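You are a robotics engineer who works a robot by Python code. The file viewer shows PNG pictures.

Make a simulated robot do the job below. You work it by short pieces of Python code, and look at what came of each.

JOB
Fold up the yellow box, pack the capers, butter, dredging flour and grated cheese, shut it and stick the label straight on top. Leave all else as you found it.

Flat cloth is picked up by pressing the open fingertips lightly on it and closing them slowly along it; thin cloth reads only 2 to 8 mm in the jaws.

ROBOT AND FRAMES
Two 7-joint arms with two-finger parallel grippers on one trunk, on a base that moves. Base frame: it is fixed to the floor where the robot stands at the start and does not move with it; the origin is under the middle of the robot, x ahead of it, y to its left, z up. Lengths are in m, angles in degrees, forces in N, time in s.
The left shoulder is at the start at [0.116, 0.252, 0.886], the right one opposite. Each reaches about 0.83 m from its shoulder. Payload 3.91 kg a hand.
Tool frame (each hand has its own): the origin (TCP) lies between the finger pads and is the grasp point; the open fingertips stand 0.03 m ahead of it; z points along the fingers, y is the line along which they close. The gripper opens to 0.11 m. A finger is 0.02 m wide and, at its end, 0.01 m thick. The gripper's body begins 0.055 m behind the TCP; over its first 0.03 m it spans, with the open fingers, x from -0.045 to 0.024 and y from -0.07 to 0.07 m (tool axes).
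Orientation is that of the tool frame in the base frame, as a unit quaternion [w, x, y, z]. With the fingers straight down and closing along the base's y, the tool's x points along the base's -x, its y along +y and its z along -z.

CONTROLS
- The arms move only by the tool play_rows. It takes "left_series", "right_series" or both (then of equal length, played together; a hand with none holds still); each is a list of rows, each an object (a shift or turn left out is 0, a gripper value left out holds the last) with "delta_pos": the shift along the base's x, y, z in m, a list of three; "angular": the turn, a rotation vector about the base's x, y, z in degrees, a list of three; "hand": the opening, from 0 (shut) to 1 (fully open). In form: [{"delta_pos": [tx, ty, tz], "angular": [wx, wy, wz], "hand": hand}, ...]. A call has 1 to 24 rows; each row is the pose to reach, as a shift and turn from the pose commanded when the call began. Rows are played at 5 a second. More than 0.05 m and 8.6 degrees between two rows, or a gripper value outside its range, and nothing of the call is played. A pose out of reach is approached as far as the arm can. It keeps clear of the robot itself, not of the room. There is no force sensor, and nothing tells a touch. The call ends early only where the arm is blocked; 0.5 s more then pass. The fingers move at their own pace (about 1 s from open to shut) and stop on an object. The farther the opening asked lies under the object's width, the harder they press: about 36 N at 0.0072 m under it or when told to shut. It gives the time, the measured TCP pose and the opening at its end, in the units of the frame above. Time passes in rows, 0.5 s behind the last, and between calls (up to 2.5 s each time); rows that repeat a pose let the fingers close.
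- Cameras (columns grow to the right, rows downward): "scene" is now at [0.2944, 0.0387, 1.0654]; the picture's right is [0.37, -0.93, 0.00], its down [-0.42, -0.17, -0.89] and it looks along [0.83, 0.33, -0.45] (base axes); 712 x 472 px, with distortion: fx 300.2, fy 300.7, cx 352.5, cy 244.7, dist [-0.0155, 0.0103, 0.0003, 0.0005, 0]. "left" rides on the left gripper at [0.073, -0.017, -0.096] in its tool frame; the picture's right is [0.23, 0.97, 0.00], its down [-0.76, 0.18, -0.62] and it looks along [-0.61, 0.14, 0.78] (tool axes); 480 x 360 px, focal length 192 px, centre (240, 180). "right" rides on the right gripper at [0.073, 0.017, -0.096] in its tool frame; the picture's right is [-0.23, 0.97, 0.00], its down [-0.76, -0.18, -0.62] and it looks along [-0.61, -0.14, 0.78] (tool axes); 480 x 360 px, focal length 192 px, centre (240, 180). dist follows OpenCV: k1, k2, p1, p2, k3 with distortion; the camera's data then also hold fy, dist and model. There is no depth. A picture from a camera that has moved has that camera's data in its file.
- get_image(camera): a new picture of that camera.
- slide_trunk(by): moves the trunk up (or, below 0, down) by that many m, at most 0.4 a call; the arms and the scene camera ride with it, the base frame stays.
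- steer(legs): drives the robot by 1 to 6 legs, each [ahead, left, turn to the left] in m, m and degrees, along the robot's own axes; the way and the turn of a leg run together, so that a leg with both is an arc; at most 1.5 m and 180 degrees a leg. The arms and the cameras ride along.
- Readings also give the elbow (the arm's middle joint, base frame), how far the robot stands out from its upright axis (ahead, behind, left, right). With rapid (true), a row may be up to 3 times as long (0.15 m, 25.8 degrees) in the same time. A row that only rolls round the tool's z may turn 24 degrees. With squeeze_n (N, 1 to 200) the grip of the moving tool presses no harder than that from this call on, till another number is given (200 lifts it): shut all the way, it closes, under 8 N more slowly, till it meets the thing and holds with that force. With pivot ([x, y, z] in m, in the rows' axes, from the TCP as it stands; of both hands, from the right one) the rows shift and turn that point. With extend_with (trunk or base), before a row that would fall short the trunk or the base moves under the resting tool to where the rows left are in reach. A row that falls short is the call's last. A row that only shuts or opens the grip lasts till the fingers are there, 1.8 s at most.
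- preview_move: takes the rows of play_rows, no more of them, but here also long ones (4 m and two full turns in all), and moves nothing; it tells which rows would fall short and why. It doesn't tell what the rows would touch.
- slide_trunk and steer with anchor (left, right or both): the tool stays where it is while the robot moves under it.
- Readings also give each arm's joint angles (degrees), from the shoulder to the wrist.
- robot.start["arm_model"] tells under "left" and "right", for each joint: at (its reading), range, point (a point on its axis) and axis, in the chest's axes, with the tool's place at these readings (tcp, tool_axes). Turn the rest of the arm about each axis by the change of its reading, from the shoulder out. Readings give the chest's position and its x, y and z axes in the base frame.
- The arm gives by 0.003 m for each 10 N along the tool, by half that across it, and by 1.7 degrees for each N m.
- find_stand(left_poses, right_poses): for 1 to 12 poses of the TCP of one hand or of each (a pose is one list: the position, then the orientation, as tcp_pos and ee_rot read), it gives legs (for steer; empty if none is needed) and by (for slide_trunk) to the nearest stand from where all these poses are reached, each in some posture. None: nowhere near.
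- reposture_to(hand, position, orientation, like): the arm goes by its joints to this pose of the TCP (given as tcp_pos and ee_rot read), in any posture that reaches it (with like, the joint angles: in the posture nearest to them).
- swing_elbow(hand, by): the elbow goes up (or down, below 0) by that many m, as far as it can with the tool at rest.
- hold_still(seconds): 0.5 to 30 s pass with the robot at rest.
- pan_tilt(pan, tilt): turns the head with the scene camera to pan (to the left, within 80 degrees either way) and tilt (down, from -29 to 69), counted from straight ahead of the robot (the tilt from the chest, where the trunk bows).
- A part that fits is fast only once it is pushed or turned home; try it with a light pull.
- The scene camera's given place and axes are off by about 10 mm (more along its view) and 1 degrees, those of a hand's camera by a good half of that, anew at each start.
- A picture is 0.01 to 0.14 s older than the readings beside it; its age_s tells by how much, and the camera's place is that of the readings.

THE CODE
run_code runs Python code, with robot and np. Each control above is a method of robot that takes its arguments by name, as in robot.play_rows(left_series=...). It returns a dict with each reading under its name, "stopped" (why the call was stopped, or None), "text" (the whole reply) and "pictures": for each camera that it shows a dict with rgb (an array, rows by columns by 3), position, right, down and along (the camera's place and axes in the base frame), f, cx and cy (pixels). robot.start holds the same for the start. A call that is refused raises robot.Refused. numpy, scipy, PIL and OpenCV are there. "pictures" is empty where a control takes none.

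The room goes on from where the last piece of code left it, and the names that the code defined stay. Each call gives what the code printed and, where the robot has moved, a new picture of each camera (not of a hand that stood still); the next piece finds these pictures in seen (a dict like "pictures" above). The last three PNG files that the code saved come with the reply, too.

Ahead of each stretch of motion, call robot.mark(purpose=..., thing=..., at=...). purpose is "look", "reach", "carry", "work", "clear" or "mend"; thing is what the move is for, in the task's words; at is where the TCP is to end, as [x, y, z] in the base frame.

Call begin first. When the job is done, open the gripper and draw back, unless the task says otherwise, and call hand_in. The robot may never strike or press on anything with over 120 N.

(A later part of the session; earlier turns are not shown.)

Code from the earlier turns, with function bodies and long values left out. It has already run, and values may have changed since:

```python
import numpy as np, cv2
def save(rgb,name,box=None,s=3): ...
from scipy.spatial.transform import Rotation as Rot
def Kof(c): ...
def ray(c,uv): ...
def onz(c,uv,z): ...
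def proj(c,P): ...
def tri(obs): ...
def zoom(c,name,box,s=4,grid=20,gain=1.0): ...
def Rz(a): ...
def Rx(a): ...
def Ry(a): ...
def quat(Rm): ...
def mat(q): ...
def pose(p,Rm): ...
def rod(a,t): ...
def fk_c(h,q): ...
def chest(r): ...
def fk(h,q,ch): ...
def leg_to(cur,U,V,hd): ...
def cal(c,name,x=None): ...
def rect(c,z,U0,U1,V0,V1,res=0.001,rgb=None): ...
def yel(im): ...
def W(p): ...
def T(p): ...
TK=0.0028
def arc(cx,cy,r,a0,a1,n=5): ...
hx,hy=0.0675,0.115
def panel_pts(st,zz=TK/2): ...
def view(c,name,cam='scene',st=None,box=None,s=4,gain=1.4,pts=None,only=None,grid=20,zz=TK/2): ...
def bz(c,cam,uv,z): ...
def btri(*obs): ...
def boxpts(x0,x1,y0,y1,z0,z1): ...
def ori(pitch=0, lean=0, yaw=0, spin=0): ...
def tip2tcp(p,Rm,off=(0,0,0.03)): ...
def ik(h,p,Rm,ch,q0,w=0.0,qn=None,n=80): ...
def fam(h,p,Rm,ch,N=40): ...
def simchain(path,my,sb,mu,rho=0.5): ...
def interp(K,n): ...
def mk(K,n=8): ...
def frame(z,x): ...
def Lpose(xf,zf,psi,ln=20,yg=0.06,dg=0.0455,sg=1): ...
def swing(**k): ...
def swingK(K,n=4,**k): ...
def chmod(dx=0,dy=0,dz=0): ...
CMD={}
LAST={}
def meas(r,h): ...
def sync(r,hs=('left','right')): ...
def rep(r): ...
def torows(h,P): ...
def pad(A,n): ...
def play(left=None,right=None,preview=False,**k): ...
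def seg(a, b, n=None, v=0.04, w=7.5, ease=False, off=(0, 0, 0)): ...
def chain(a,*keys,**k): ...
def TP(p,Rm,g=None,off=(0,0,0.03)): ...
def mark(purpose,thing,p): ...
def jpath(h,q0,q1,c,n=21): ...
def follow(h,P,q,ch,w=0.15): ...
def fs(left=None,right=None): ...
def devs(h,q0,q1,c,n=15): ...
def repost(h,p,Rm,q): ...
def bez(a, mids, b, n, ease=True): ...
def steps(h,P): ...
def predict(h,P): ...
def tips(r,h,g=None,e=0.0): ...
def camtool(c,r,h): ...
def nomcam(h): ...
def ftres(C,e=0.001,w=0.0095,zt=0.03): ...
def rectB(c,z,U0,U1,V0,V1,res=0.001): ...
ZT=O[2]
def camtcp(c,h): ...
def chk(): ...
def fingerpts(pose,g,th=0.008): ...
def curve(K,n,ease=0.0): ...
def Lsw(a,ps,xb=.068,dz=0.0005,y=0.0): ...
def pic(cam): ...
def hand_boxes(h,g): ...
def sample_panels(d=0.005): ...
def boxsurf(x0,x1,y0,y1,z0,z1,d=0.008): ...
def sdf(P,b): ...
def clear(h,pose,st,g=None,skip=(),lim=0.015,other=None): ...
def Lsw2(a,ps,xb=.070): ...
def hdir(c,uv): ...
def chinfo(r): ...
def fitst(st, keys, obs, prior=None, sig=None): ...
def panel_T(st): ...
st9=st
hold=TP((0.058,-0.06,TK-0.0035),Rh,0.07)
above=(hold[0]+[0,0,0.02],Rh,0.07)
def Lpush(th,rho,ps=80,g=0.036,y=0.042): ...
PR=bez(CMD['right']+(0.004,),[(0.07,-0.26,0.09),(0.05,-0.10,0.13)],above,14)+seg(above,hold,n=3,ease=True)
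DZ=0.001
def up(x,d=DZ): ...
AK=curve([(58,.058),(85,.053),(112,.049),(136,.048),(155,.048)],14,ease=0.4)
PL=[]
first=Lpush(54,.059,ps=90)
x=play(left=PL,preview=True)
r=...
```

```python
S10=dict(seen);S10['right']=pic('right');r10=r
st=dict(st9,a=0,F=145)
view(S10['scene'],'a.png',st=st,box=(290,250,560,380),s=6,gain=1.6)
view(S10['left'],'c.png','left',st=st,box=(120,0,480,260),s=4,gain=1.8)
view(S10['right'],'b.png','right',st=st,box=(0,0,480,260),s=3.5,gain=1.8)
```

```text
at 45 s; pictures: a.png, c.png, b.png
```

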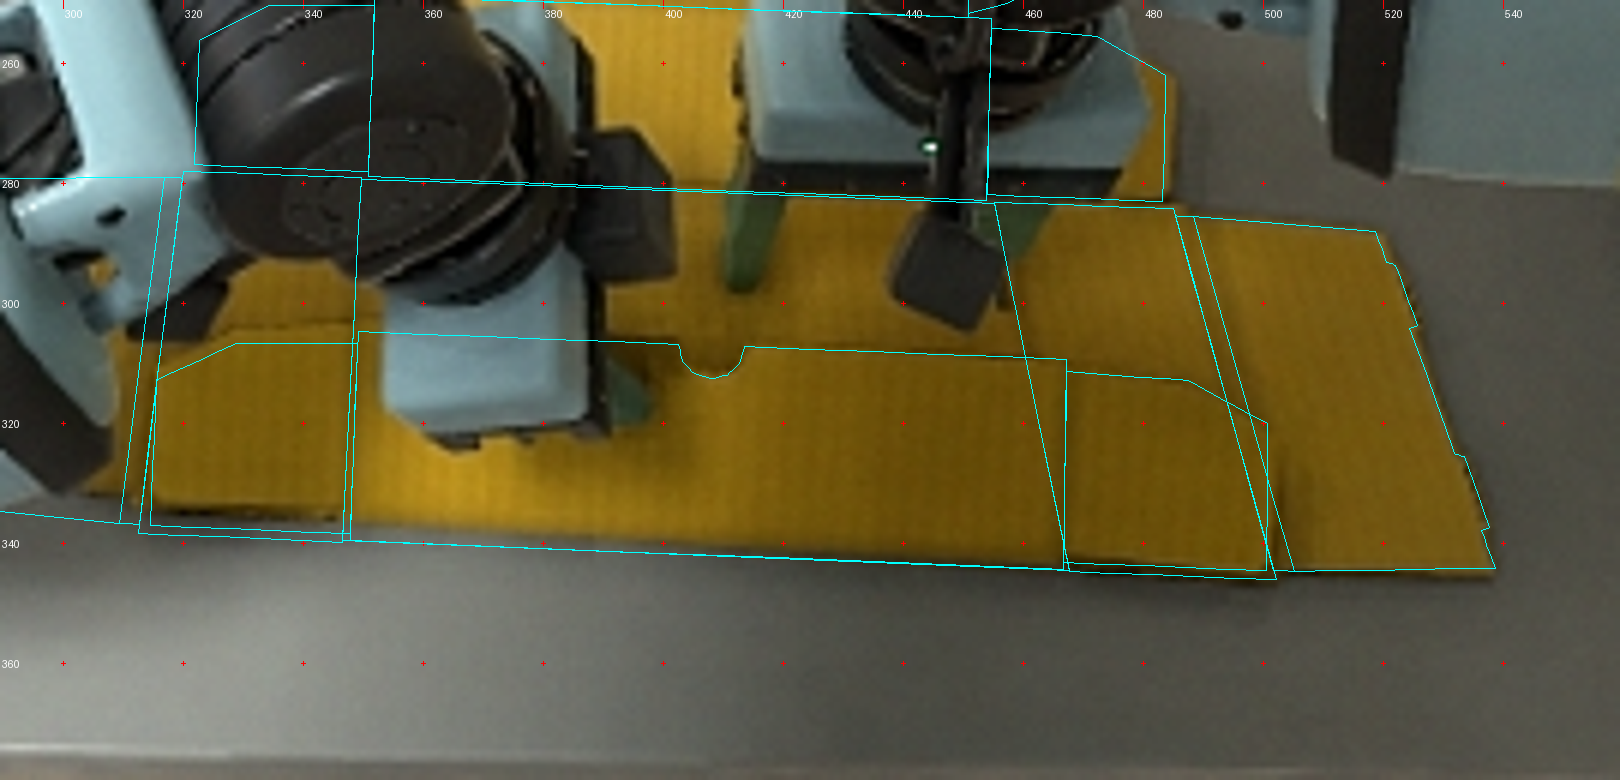

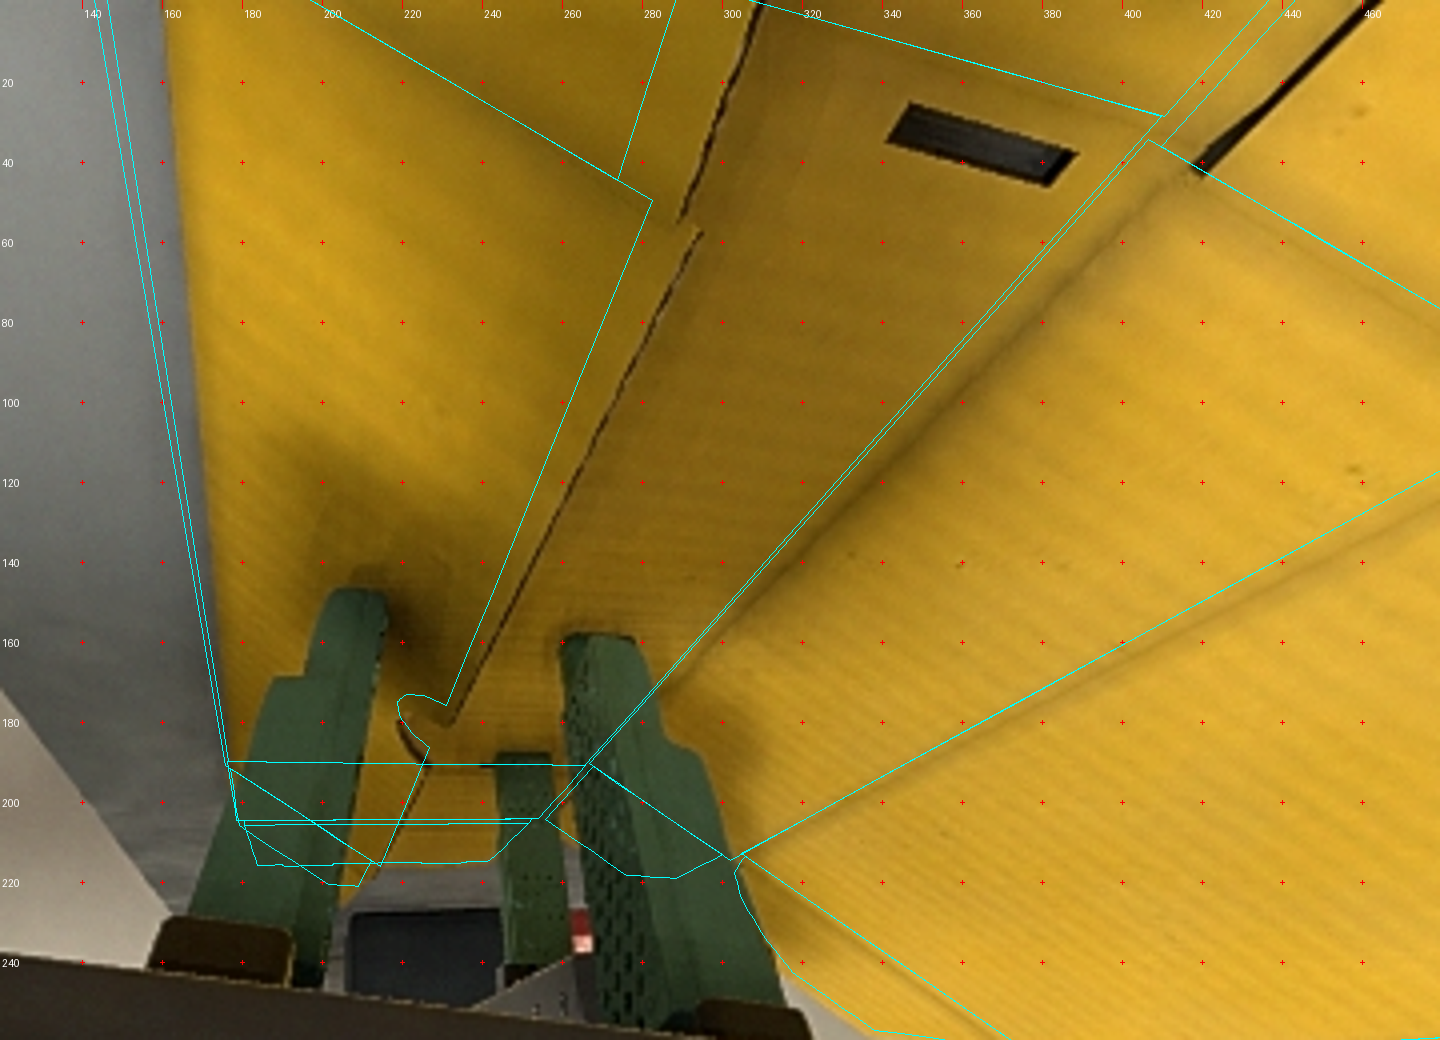

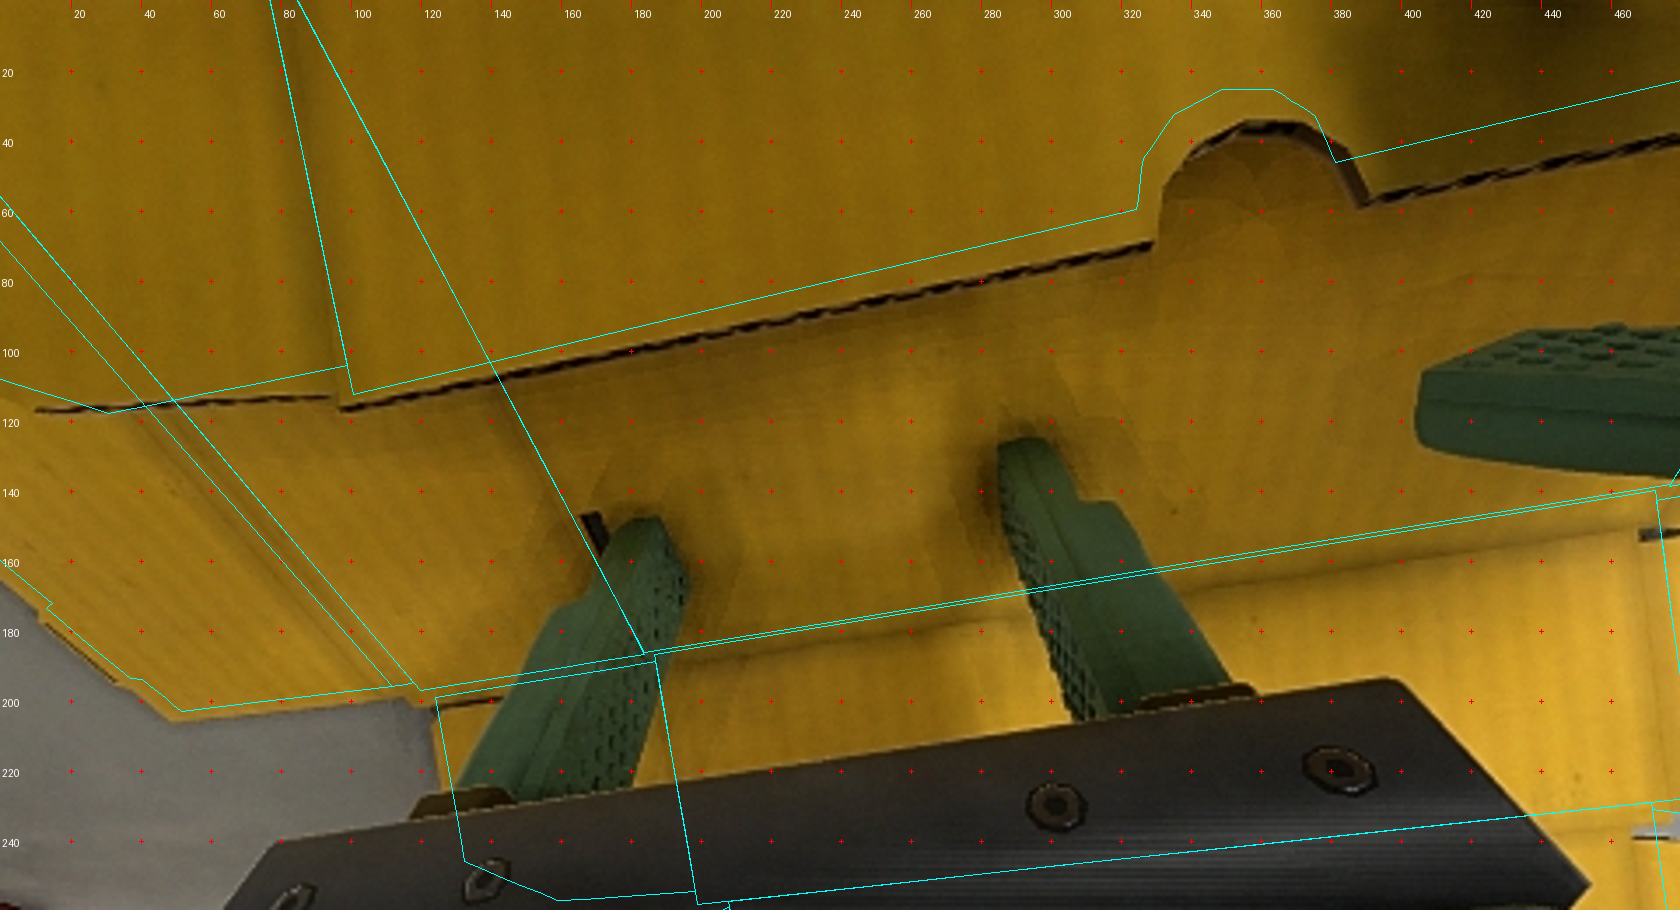

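```python
robot.hold_still(seconds=3)
xc=-0.042
AK=curve([(145,.048),(120,.049),(95,.050),(68,.054)],8,ease=0.4)
PL=[up(Lpush(th,rho,ps=80)) for th,rho in AK]
print(steps('left',PL))
mark('clear','yellow box front wall',PL[-1][0]);r=play(left=PL)
```

```text
(np.float64(0.012), np.float64(0.0))
t 50.3 stopped None
  left tcp [-0.0538  0.0448  0.0868] tip [-0.049   0.0326  0.0598] err mm [-1.1 -0.5  0.1] deg [-0.  -0.2 -0. ] gap 0.0354 
     q [64.3, 13.6, -68.7, 108.3, 45.4, -82.5, -14.9] elbow [-0.17  0.41  0.18]
  right tcp [ 0.0575 -0.0583  0.0344] tip [ 0.0576 -0.0583  0.0044] err mm [-0.5  1.7  5.1] deg [ 0.1 -0.1 -0.4] gap 0.0696 
     q [95.8, 32.7, -102.4, 90.0, -101.9, 70.7, -117.3] elbow [-0.1  -0.3   0.33]
at 50 s; pictures: scene, left
```

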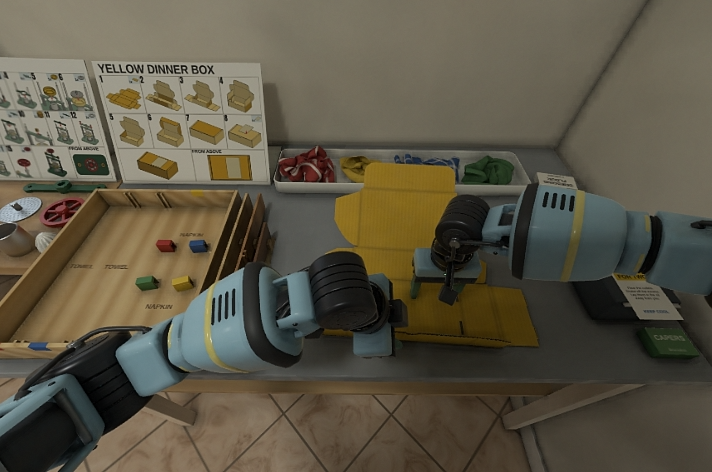

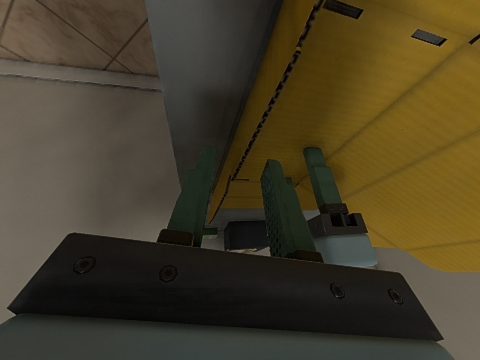

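```python
S11=dict(seen);S11['right']=pic('right')
st=dict(st9,a=0,F=85,x=0.025,yaw=-2)
view(S11['scene'],'a.png',st=st,box=(290,250,560,380),s=6,gain=1.6)
view(S11['left'],'c.png','left',st=st,box=(120,0,480,260),s=4,gain=1.8)
view(S11['right'],'b.png','right',st=st,box=(0,0,480,260),s=3.5,gain=1.8)
```

```text
at 50 s; pictures: a.png, c.png, b.png
```

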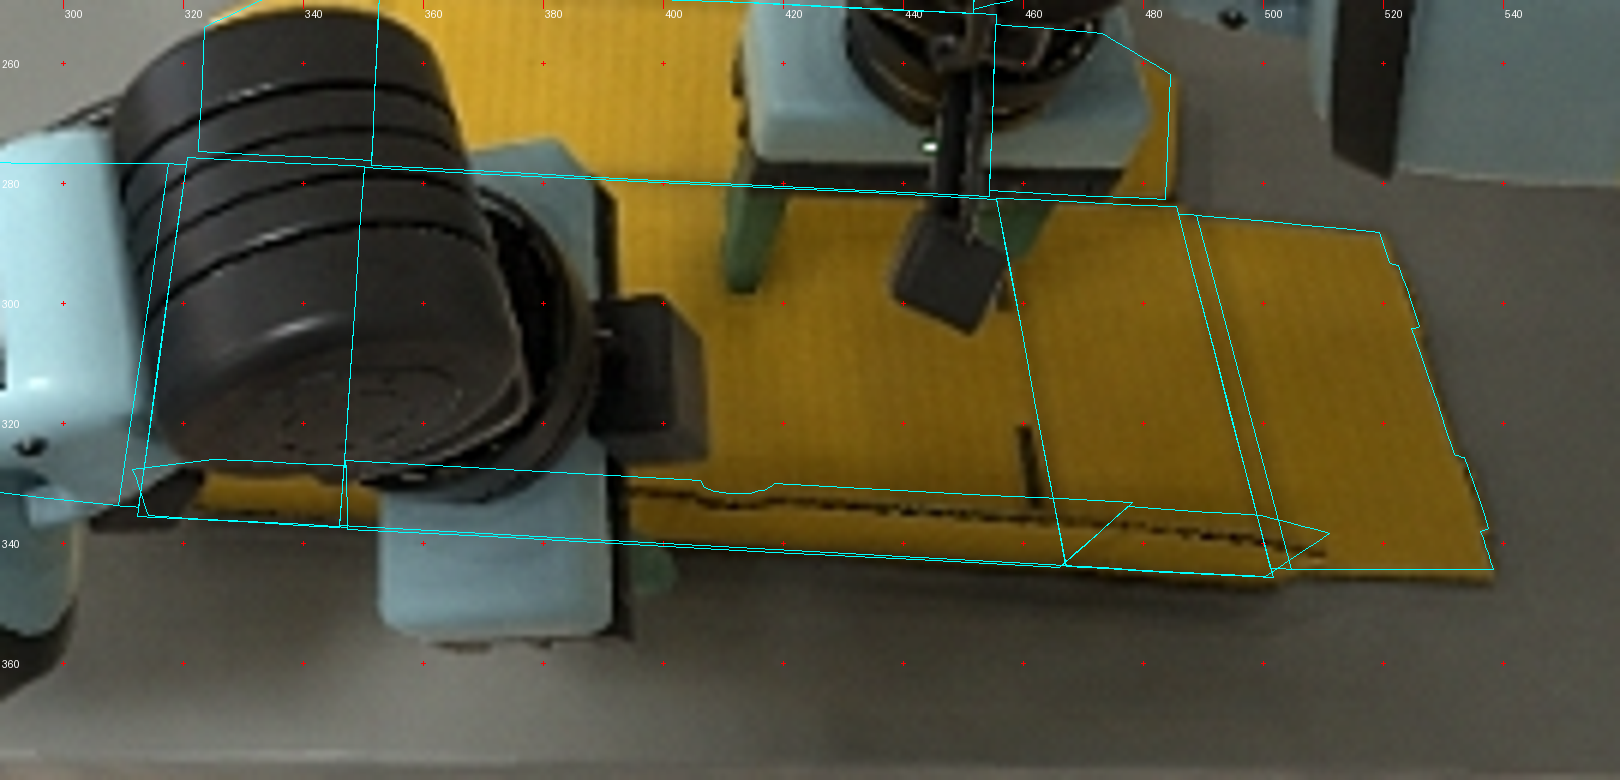

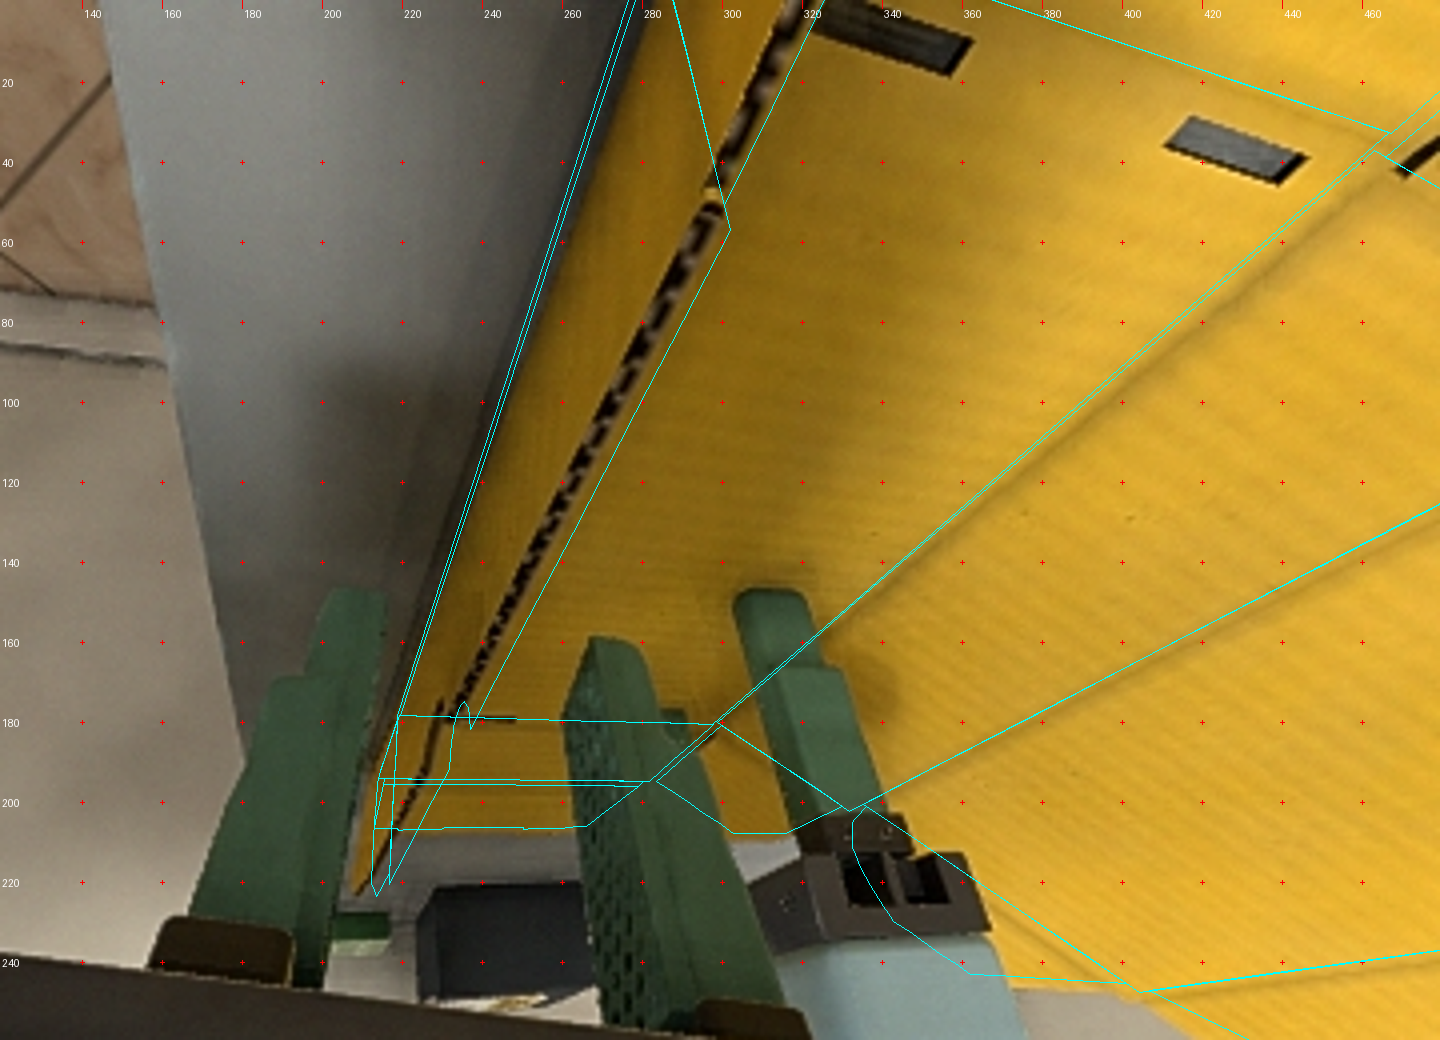

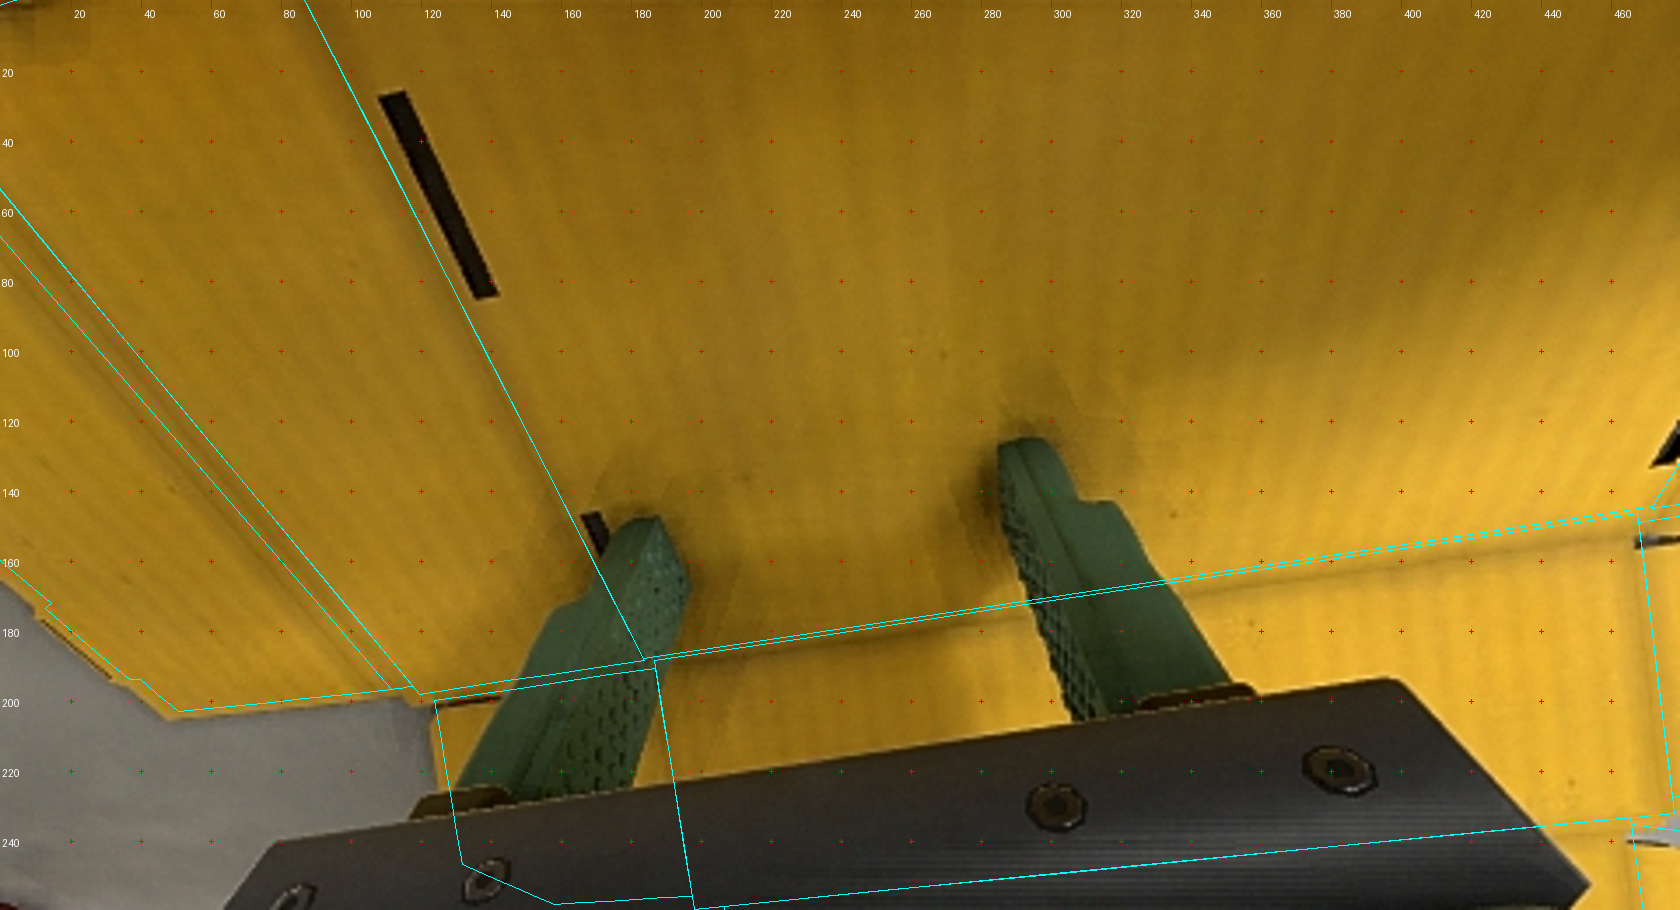

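```python
_hb=hand_boxes
def hand_boxes(h,g):
    B=_hb(h,g);B['plug']=np.array(((-.066,-.04),(-.025,.025),(-.165,-.115)));return B
s,l,rr=S11['scene'],S11['left'],S11['right']
st=fitst(dict(st9,a=0,F=82,x=0.025,yaw=-2),['x','y','yaw','F'],[(s,'scene','iR',(.0615,-.251,TK),(519.5,288.5)),(s,'scene','iR',(-.0615,-.251,TK),(538,345.5)),(s,'scene','F',(-.1328,-.1124),(475.5,336.7)),
(l,'left','base',(.036,.1095,TK),(428.5,36.5)),(l,'left','F',(-.1328,.1124),(297,49)),(l,'left','F',(-.1328,.0105),(234.5,174)),(rr,'right','base',(-.036,-.1095,TK),(125,55)),(rr,'right','iR',(.0615,-.251,TK),(48,205))])
st11=dict(st,tuck=0)
def attach(st,k,loc,g=None,dz=DZ):
    Rp,tp=panel_T(st)[k];return (Rp@loc[0]+tp+[0,0,dz],Rp@loc[1],g)
def locF(rho,y,ln=24):
    R0=frame((np.cos(np.radians(ln)),-np.sin(np.radians(ln)),0),(0,1,0));return (tip2tcp((-hx-rho,y,TK/2),R0),R0)
def locLid(xf,y,gam):
    R0=frame((-np.sin(np.radians(gam)),np.cos(np.radians(gam)),0),(1,0,0));return (tip2tcp((xf,y,TK/2),R0),R0)
LF=locF(0.038,0.055)
stA=dict(st11,x=-0.03,y=0,yaw=0,F=75,B=37,lid=0)
ch=chest(LAST['r'])
for gam in (10,0,-12):
  for xf in (0.175,0.195):
    LL=locLid(xf,-0.088,gam);P=[attach(dict(stA,B=b,lid=l_),'lid',LL,0.003) for b,l_ in interp([(55,0),(90,-12),(120,-26),(142,-37)],4)]
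    Q,e,mg,stp=follow('right',P,[80,45,-70,45,-50,90,-30],ch,w=.1)
    print(gam,xf,round(e,4),Q[0].round(0),Q[-1].round(0),mg.round(0),'|',clear('right',P[0],stA,g=0.10,skip=()),'|',clear('right',P[-1],dict(stA,B=142,lid=-37),skip=('lid','dR')))
print(clear('left',attach(stA,'F',LF,0.003),dict(stA,B=142,lid=-37),skip=('F',),lim=0.05))
```

```text
{'x': 0.0283, 'y': -0.0003, 'yaw': -3.0, 'F': 78.1} [0.8, -0.1, 0.4, -0.8, 2.4, 0.5, 2.0, -1.4, 0.5, 0.2, -2.2, 5.3, 0.2, 0.6, -0.5, -1.8]
10 0.175 0.0 [ 67.  36. -57.  48. -35.  85. -72.] [  33.   54.  -36.   93.  -41.   61. -114.] [ 99.  59.  90.  46. 123.  30.  58.] | lid:f+tip:8 dR:f+car:3 | 
10 0.195 0.0 [ 70.  35. -57.  47. -35.  86. -70.] [  33.   57.  -36.   97.  -39.   59. -113.] [ 99.  58.  90.  45. 125.  29.  59.] | lid:f+tip:2 dR:f+car:-3 | 
0 0.175 0.0 [ 62.  36. -52.  49. -29.  82. -75.] [  32.   46.  -31.   85.  -38.   72. -119.] [ 98.  59.  95.  47. 126.  33.  53.] | lid:f+tip:9 eBR:rail:14 dR:f+car:7 | eBR:rail:8 iR:plug:12 table:plug:15
0 0.195 0.0 [ 64.  36. -52.  49. -29.  83. -73.] [  31.   49.  -30.   89.  -37.   70. -117.] [ 97.  59.  95.  47. 127.  32.  55.] | lid:f+tip:3 dR:f+car:1 | 
-12 0.175 0.0 [ 55.  34. -47.  50. -22.  80. -79.] [  33.   39.  -29.   73.  -33.   84. -124.] [ 99.  57. 100.  48. 131.  31.  48.] | lid:f+tip:9 eBR:rail:-5 iR:plug:9 dR:f+tip:10 table:plug:-9 | eBR:rail:-10 oR:rail:4 sR:house:2 iR:plug:-14 table:plug:-23
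-12 0.195 0.0 [ 57.  35. -47.  50. -22.  80. -77.] [  32.   41.  -27.   79.  -33.   82. -121.] [ 98.  58. 100.  48. 131.  33.  51.] | lid:f+tip:3 eBR:rail:12 dR:f+tip:4 table:plug:7 | eBR:rail:7 iR:plug:-3 table:plug:-4
base:f+tip:35 lid:rail:34 tuck:house:34 eFL:f-:31 dL:rail:34 table:f-tip:36
at 50 s; pictures: none, as the robot has not moved
```

```python
st11=dict(st11,x=0.027,yaw=-2.6,F=80)
gF=attach(st11,'F',LF,0.016)
PL=seg(CMD['left']+(0.036,),gF,n=4,ease=True)+[gF[:2]+(0.0,)]
for x in PL[:4]: print(clear('left',x,st11,other=CMD['right']+(0.07,)))
mark('reach','yellow box front wall',gF[0]);r=play(left=PL,squeeze_n=30)
```

```text
F:f-tip:13
F:f-tip:10
F:f-tip:8
F:f-tip:6
t 52.4 stopped None
  left tcp [-0.0497  0.0693  0.0697] tip [-0.0452  0.0568  0.0428] err mm [ 0.5 -1.2  1.7] deg [-0.2 -0.6  0. ] gap 0.0024 
     q [62.9, 18.2, -68.7, 109.1, 46.8, -79.1, -20.0] elbow [-0.18  0.43  0.18]
  right tcp [ 0.0572 -0.0582  0.0344] tip [ 0.0573 -0.0582  0.0044] err mm [-0.8  1.8  5.1] deg [ 0.1 -0.1 -0.1] gap 0.0697 
     q [95.8, 32.7, -102.4, 90.0, -101.8, 70.8, -117.5] elbow [-0.1  -0.3   0.33]
at 52 s; pictures: scene, left
```

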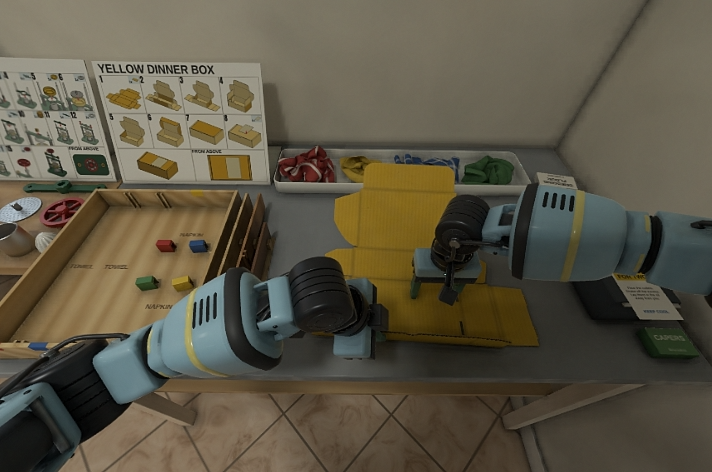

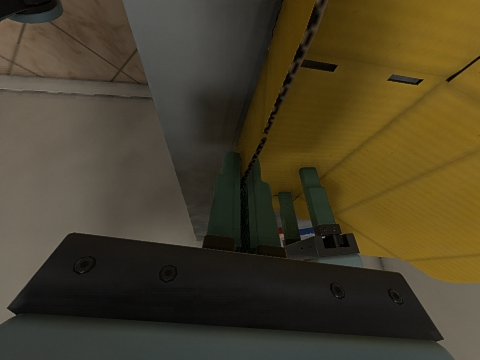

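```python
stA=dict(st11,x=-0.028,y=0,yaw=0,F=76,B=37,lid=0)
def blend(a,b,t): return {k:a.get(k,0)*(1-t)+b.get(k,0)*t for k in set(a)|set(b)}
def sm(t): t=np.clip(t,0,1);return t*t*(3-2*t)
N=24
STS=[blend(st11,stA,sm((i+1-4)/14)) for i in range(N)]
PL=[attach(s,'F',LF,None,dz=DZ+0.0007*min(1,(i+1)/4)) for i,s in enumerate(STS)]
GAM=5;XF=0.185
LL=locLid(XF,-0.088,GAM)
gR=attach(dict(stA,B=52),'lid',LL,0.108)
preR=(gR[0]-0.09*gR[1][:,2],gR[1],0.108)
PR=bez(CMD['right']+(0.07,),[(0.05,-0.07,0.13),(0.03,-0.24,0.16)],preR,N)
# turn a little later than the lift
rv=Rot.from_matrix(preR[1]@CMD['right'][1].T).as_rotvec()
PR=[(x[0],Rot.from_rotvec(rv*np.interp(i+1,[0,2,4,22,24],[0,0.015,0.08,0.96,1])).as_matrix()@CMD['right'][1],x[2]) for i,x in enumerate(PR)]
for i in range(N):
    c=clear('right',PR[i],STS[i],other=PL[i])
    if c: print(i,c)
print(steps('right',PR),steps('left',PL));predict('right',PR+[gR])
for t in (0.5,1): print(clear('right',(preR[0]+(gR[0]-preR[0])*t,gR[1],.108),stA,lim=.03))
x=play(left=PL,right=PR,preview=True)
```

```text
0 base:f-tip:2 oR:f-tip:10 table:f-tip:5
1 base:f-tip:9 oR:f-tip:13 table:f-tip:12
19 dR:f+tip:15 disp:plug:8
20 dR:f+tip:13 disp:plug:-6
21 disp:plug:-6
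22 disp:plug:-4
23 disp:wrist:-5
(np.float64(0.013), np.float64(6.9)) (np.float64(0.007), np.float64(0.5))
right err 0.0028 margin [75. 53. 46. 10. 63.  7. 54.] step 29.0 end [ 73.  36. -73.  44. -18.  84. -76.] elbow end [-0.15 -0.32  0.24] y range -0.36 -0.28
dR:f+:15 disp:wrist:-5
lid:f+tip:17 dR:rail:9 disp:wrist:21
every row is in reach
at 52 s; pictures: scene
```

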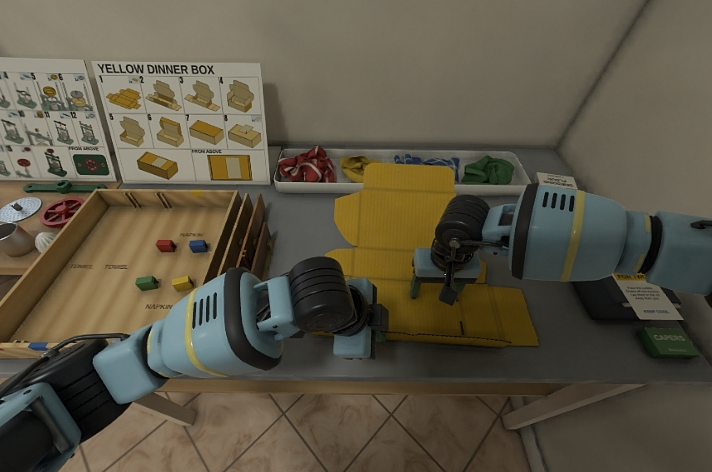

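```python
def hand_boxes(h,g):
    B=_hb(h,g);B['plug']=np.array(((-.066,-.04),(-.025,.025),(-.165,-.115)));B['w2']=np.array(((-.055,.055),(-.055,.055),(-.245,-.15)));return B
stA=dict(st11,x=-0.028,y=0.022,yaw=0,F=76,B=37,lid=0)
STS=[blend(st11,stA,sm((i+1-4)/14)) for i in range(N)]
PL=[attach(s,'F',LF,None,dz=DZ+0.0007*min(1,(i+1)/4)) for i,s in enumerate(STS)]
gR=attach(dict(stA,B=52),'lid',LL,0.108)
def tiltabout(P,off,axis_tool,deg,shift=(0,0,0)):
    off=np.array(off,float);pt=P[0]+P[1]@off+P[1]@np.array(shift,float);Rm=P[1]@rod(np.array(axis_tool,float),np.radians(deg));return (pt-Rm@off,Rm)+tuple(P[2:])
lowf=(0,0.054,0.03);print('lower finger dir',gR[1][:,1])
preR=tiltabout(gR,lowf,(1,0,0),-24,(0,0,-0.082));print(preR[0],preR[1][:,2])
PR=bez(CMD['right']+(0.07,),[(0.05,-0.07,0.13),(0.03,-0.20,0.17)],preR,N)
rv=Rot.from_matrix(preR[1]@CMD['right'][1].T).as_rotvec()
PR=[(x[0],Rot.from_rotvec(rv*np.interp(i+1,[0,2,4,22,24],[0,0.015,0.08,0.96,1])).as_matrix()@CMD['right'][1],x[2]) for i,x in enumerate(PR)]
for i in range(N):
    c=clear('right',PR[i],STS[i],other=PL[i])
    if c: print(i,c)
PR2=seg(preR,gR,n=7,off=lowf)
print(steps('right',PR),steps('left',PL));predict('right',PR+PR2)
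for x in PR2: print(clear('right',x,stA,lim=.03))
x=play(left=PL,right=PR,preview=True)
```

```text
lower finger dir [ 0.788   0.     -0.6157]
[ 0.1117 -0.1531  0.1062] [ 0.2715  0.9101 -0.3132]
0 base:f-tip:2 oR:f-tip:10 table:f-tip:4
1 base:f-tip:8 oR:f-tip:12 table:f-tip:10
2 base:f-tip:13
18 dR:f+tip:13
19 dR:f+tip:9
20 dR:f+tip:7
21 dR:f+tip:8
22 dR:f+tip:12
(np.float64(0.011), np.float64(7.3)) (np.float64(0.007), np.float64(0.5))
right err 0.0 margin [75. 56. 46. 45. 63. 34. 54.] step 6.0 end [ 70.  35. -65.  47. -24.  81. -73.] elbow end [-0.16 -0.31  0.23] y range -0.41 -0.3
dR:f+tip:13 disp:w2:15
dR:f+tip:10 disp:w2:7
dR:f+:8 disp:w2:0
lid:f+tip:24 dR:f+:8 disp:w2:1
lid:f+tip:18 dR:f+:9 disp:w2:10
lid:f+tip:16 dR:f+:12 disp:w2:21
lid:f+tip:17 dR:rail:9
every row is in reach
at 52 s; pictures: scene
```

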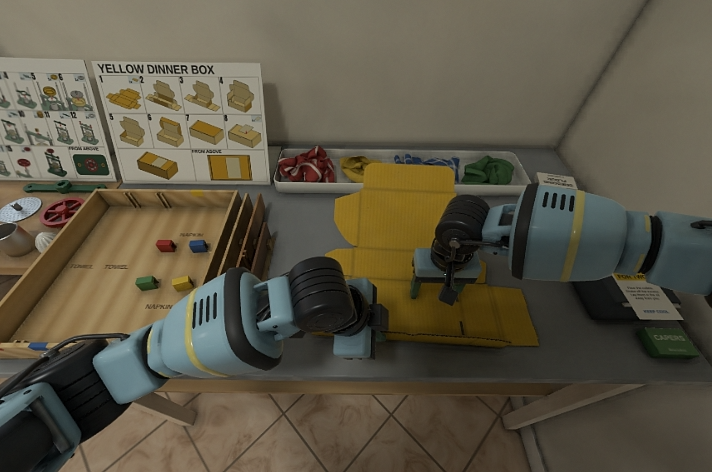

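```python
mark('reach','yellow box lid',preR[0]);r=play(left=PL,right=PR)
```

```text
t 57.7 stopped None
  left tcp [-0.1126  0.0877  0.0696] tip [-0.1059  0.0755  0.043 ] err mm [ 0.  -1.5  2. ] deg [-0.  -0.2  0.1] gap 0.0024 
     q [57.1, 23.0, -72.1, 123.7, 35.6, -82.6, -10.3] elbow [-0.21  0.46  0.16]
  right tcp [ 0.1108 -0.1499  0.1043] tip [ 0.119  -0.1226  0.095 ] err mm [-0.9  3.2 -1.9] deg [ 0.2 -0.1 -0.1] gap 0.1067 
     q [72.8, 55.9, -77.4, 76.3, -20.5, 47.2, -69.1] elbow [-0.21 -0.41  0.28]
at 58 s; pictures: scene, right, left
```

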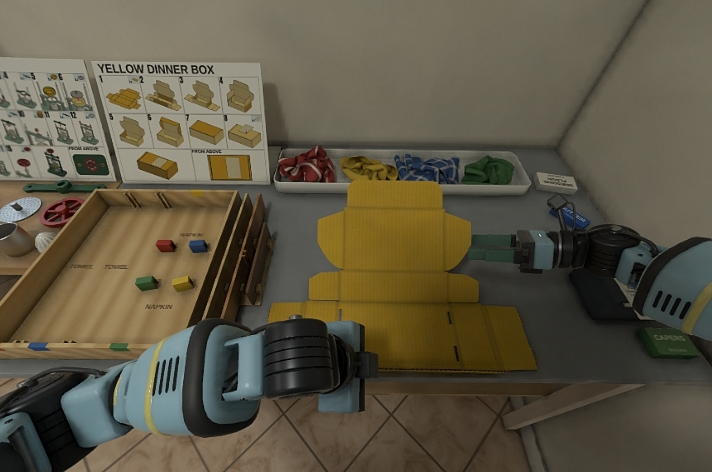

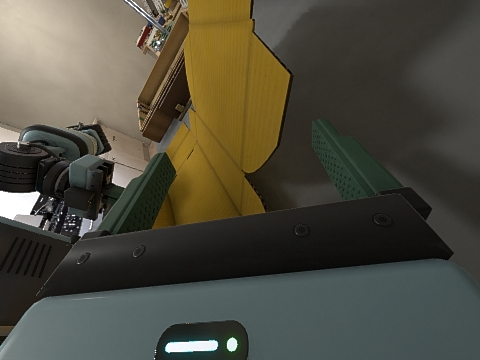

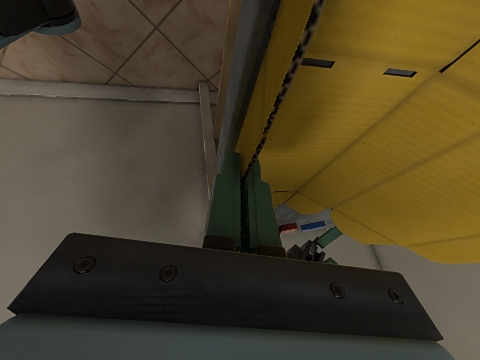

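```python
S12=dict(seen);CMD['right']=meas(r,'right')
view(S12['scene'],'a.png',st=stA,box=(260,170,560,400),s=5.5,gain=1.6)
view(S12['left'],'c.png','left',st=stA,box=(180,0,480,280),s=4,gain=1.6)
view(S12['right'],'b.png','right',st=stA,box=(120,0,380,230),s=5,gain=1.8)
```

```text
at 58 s; pictures: a.png, c.png, b.png
```

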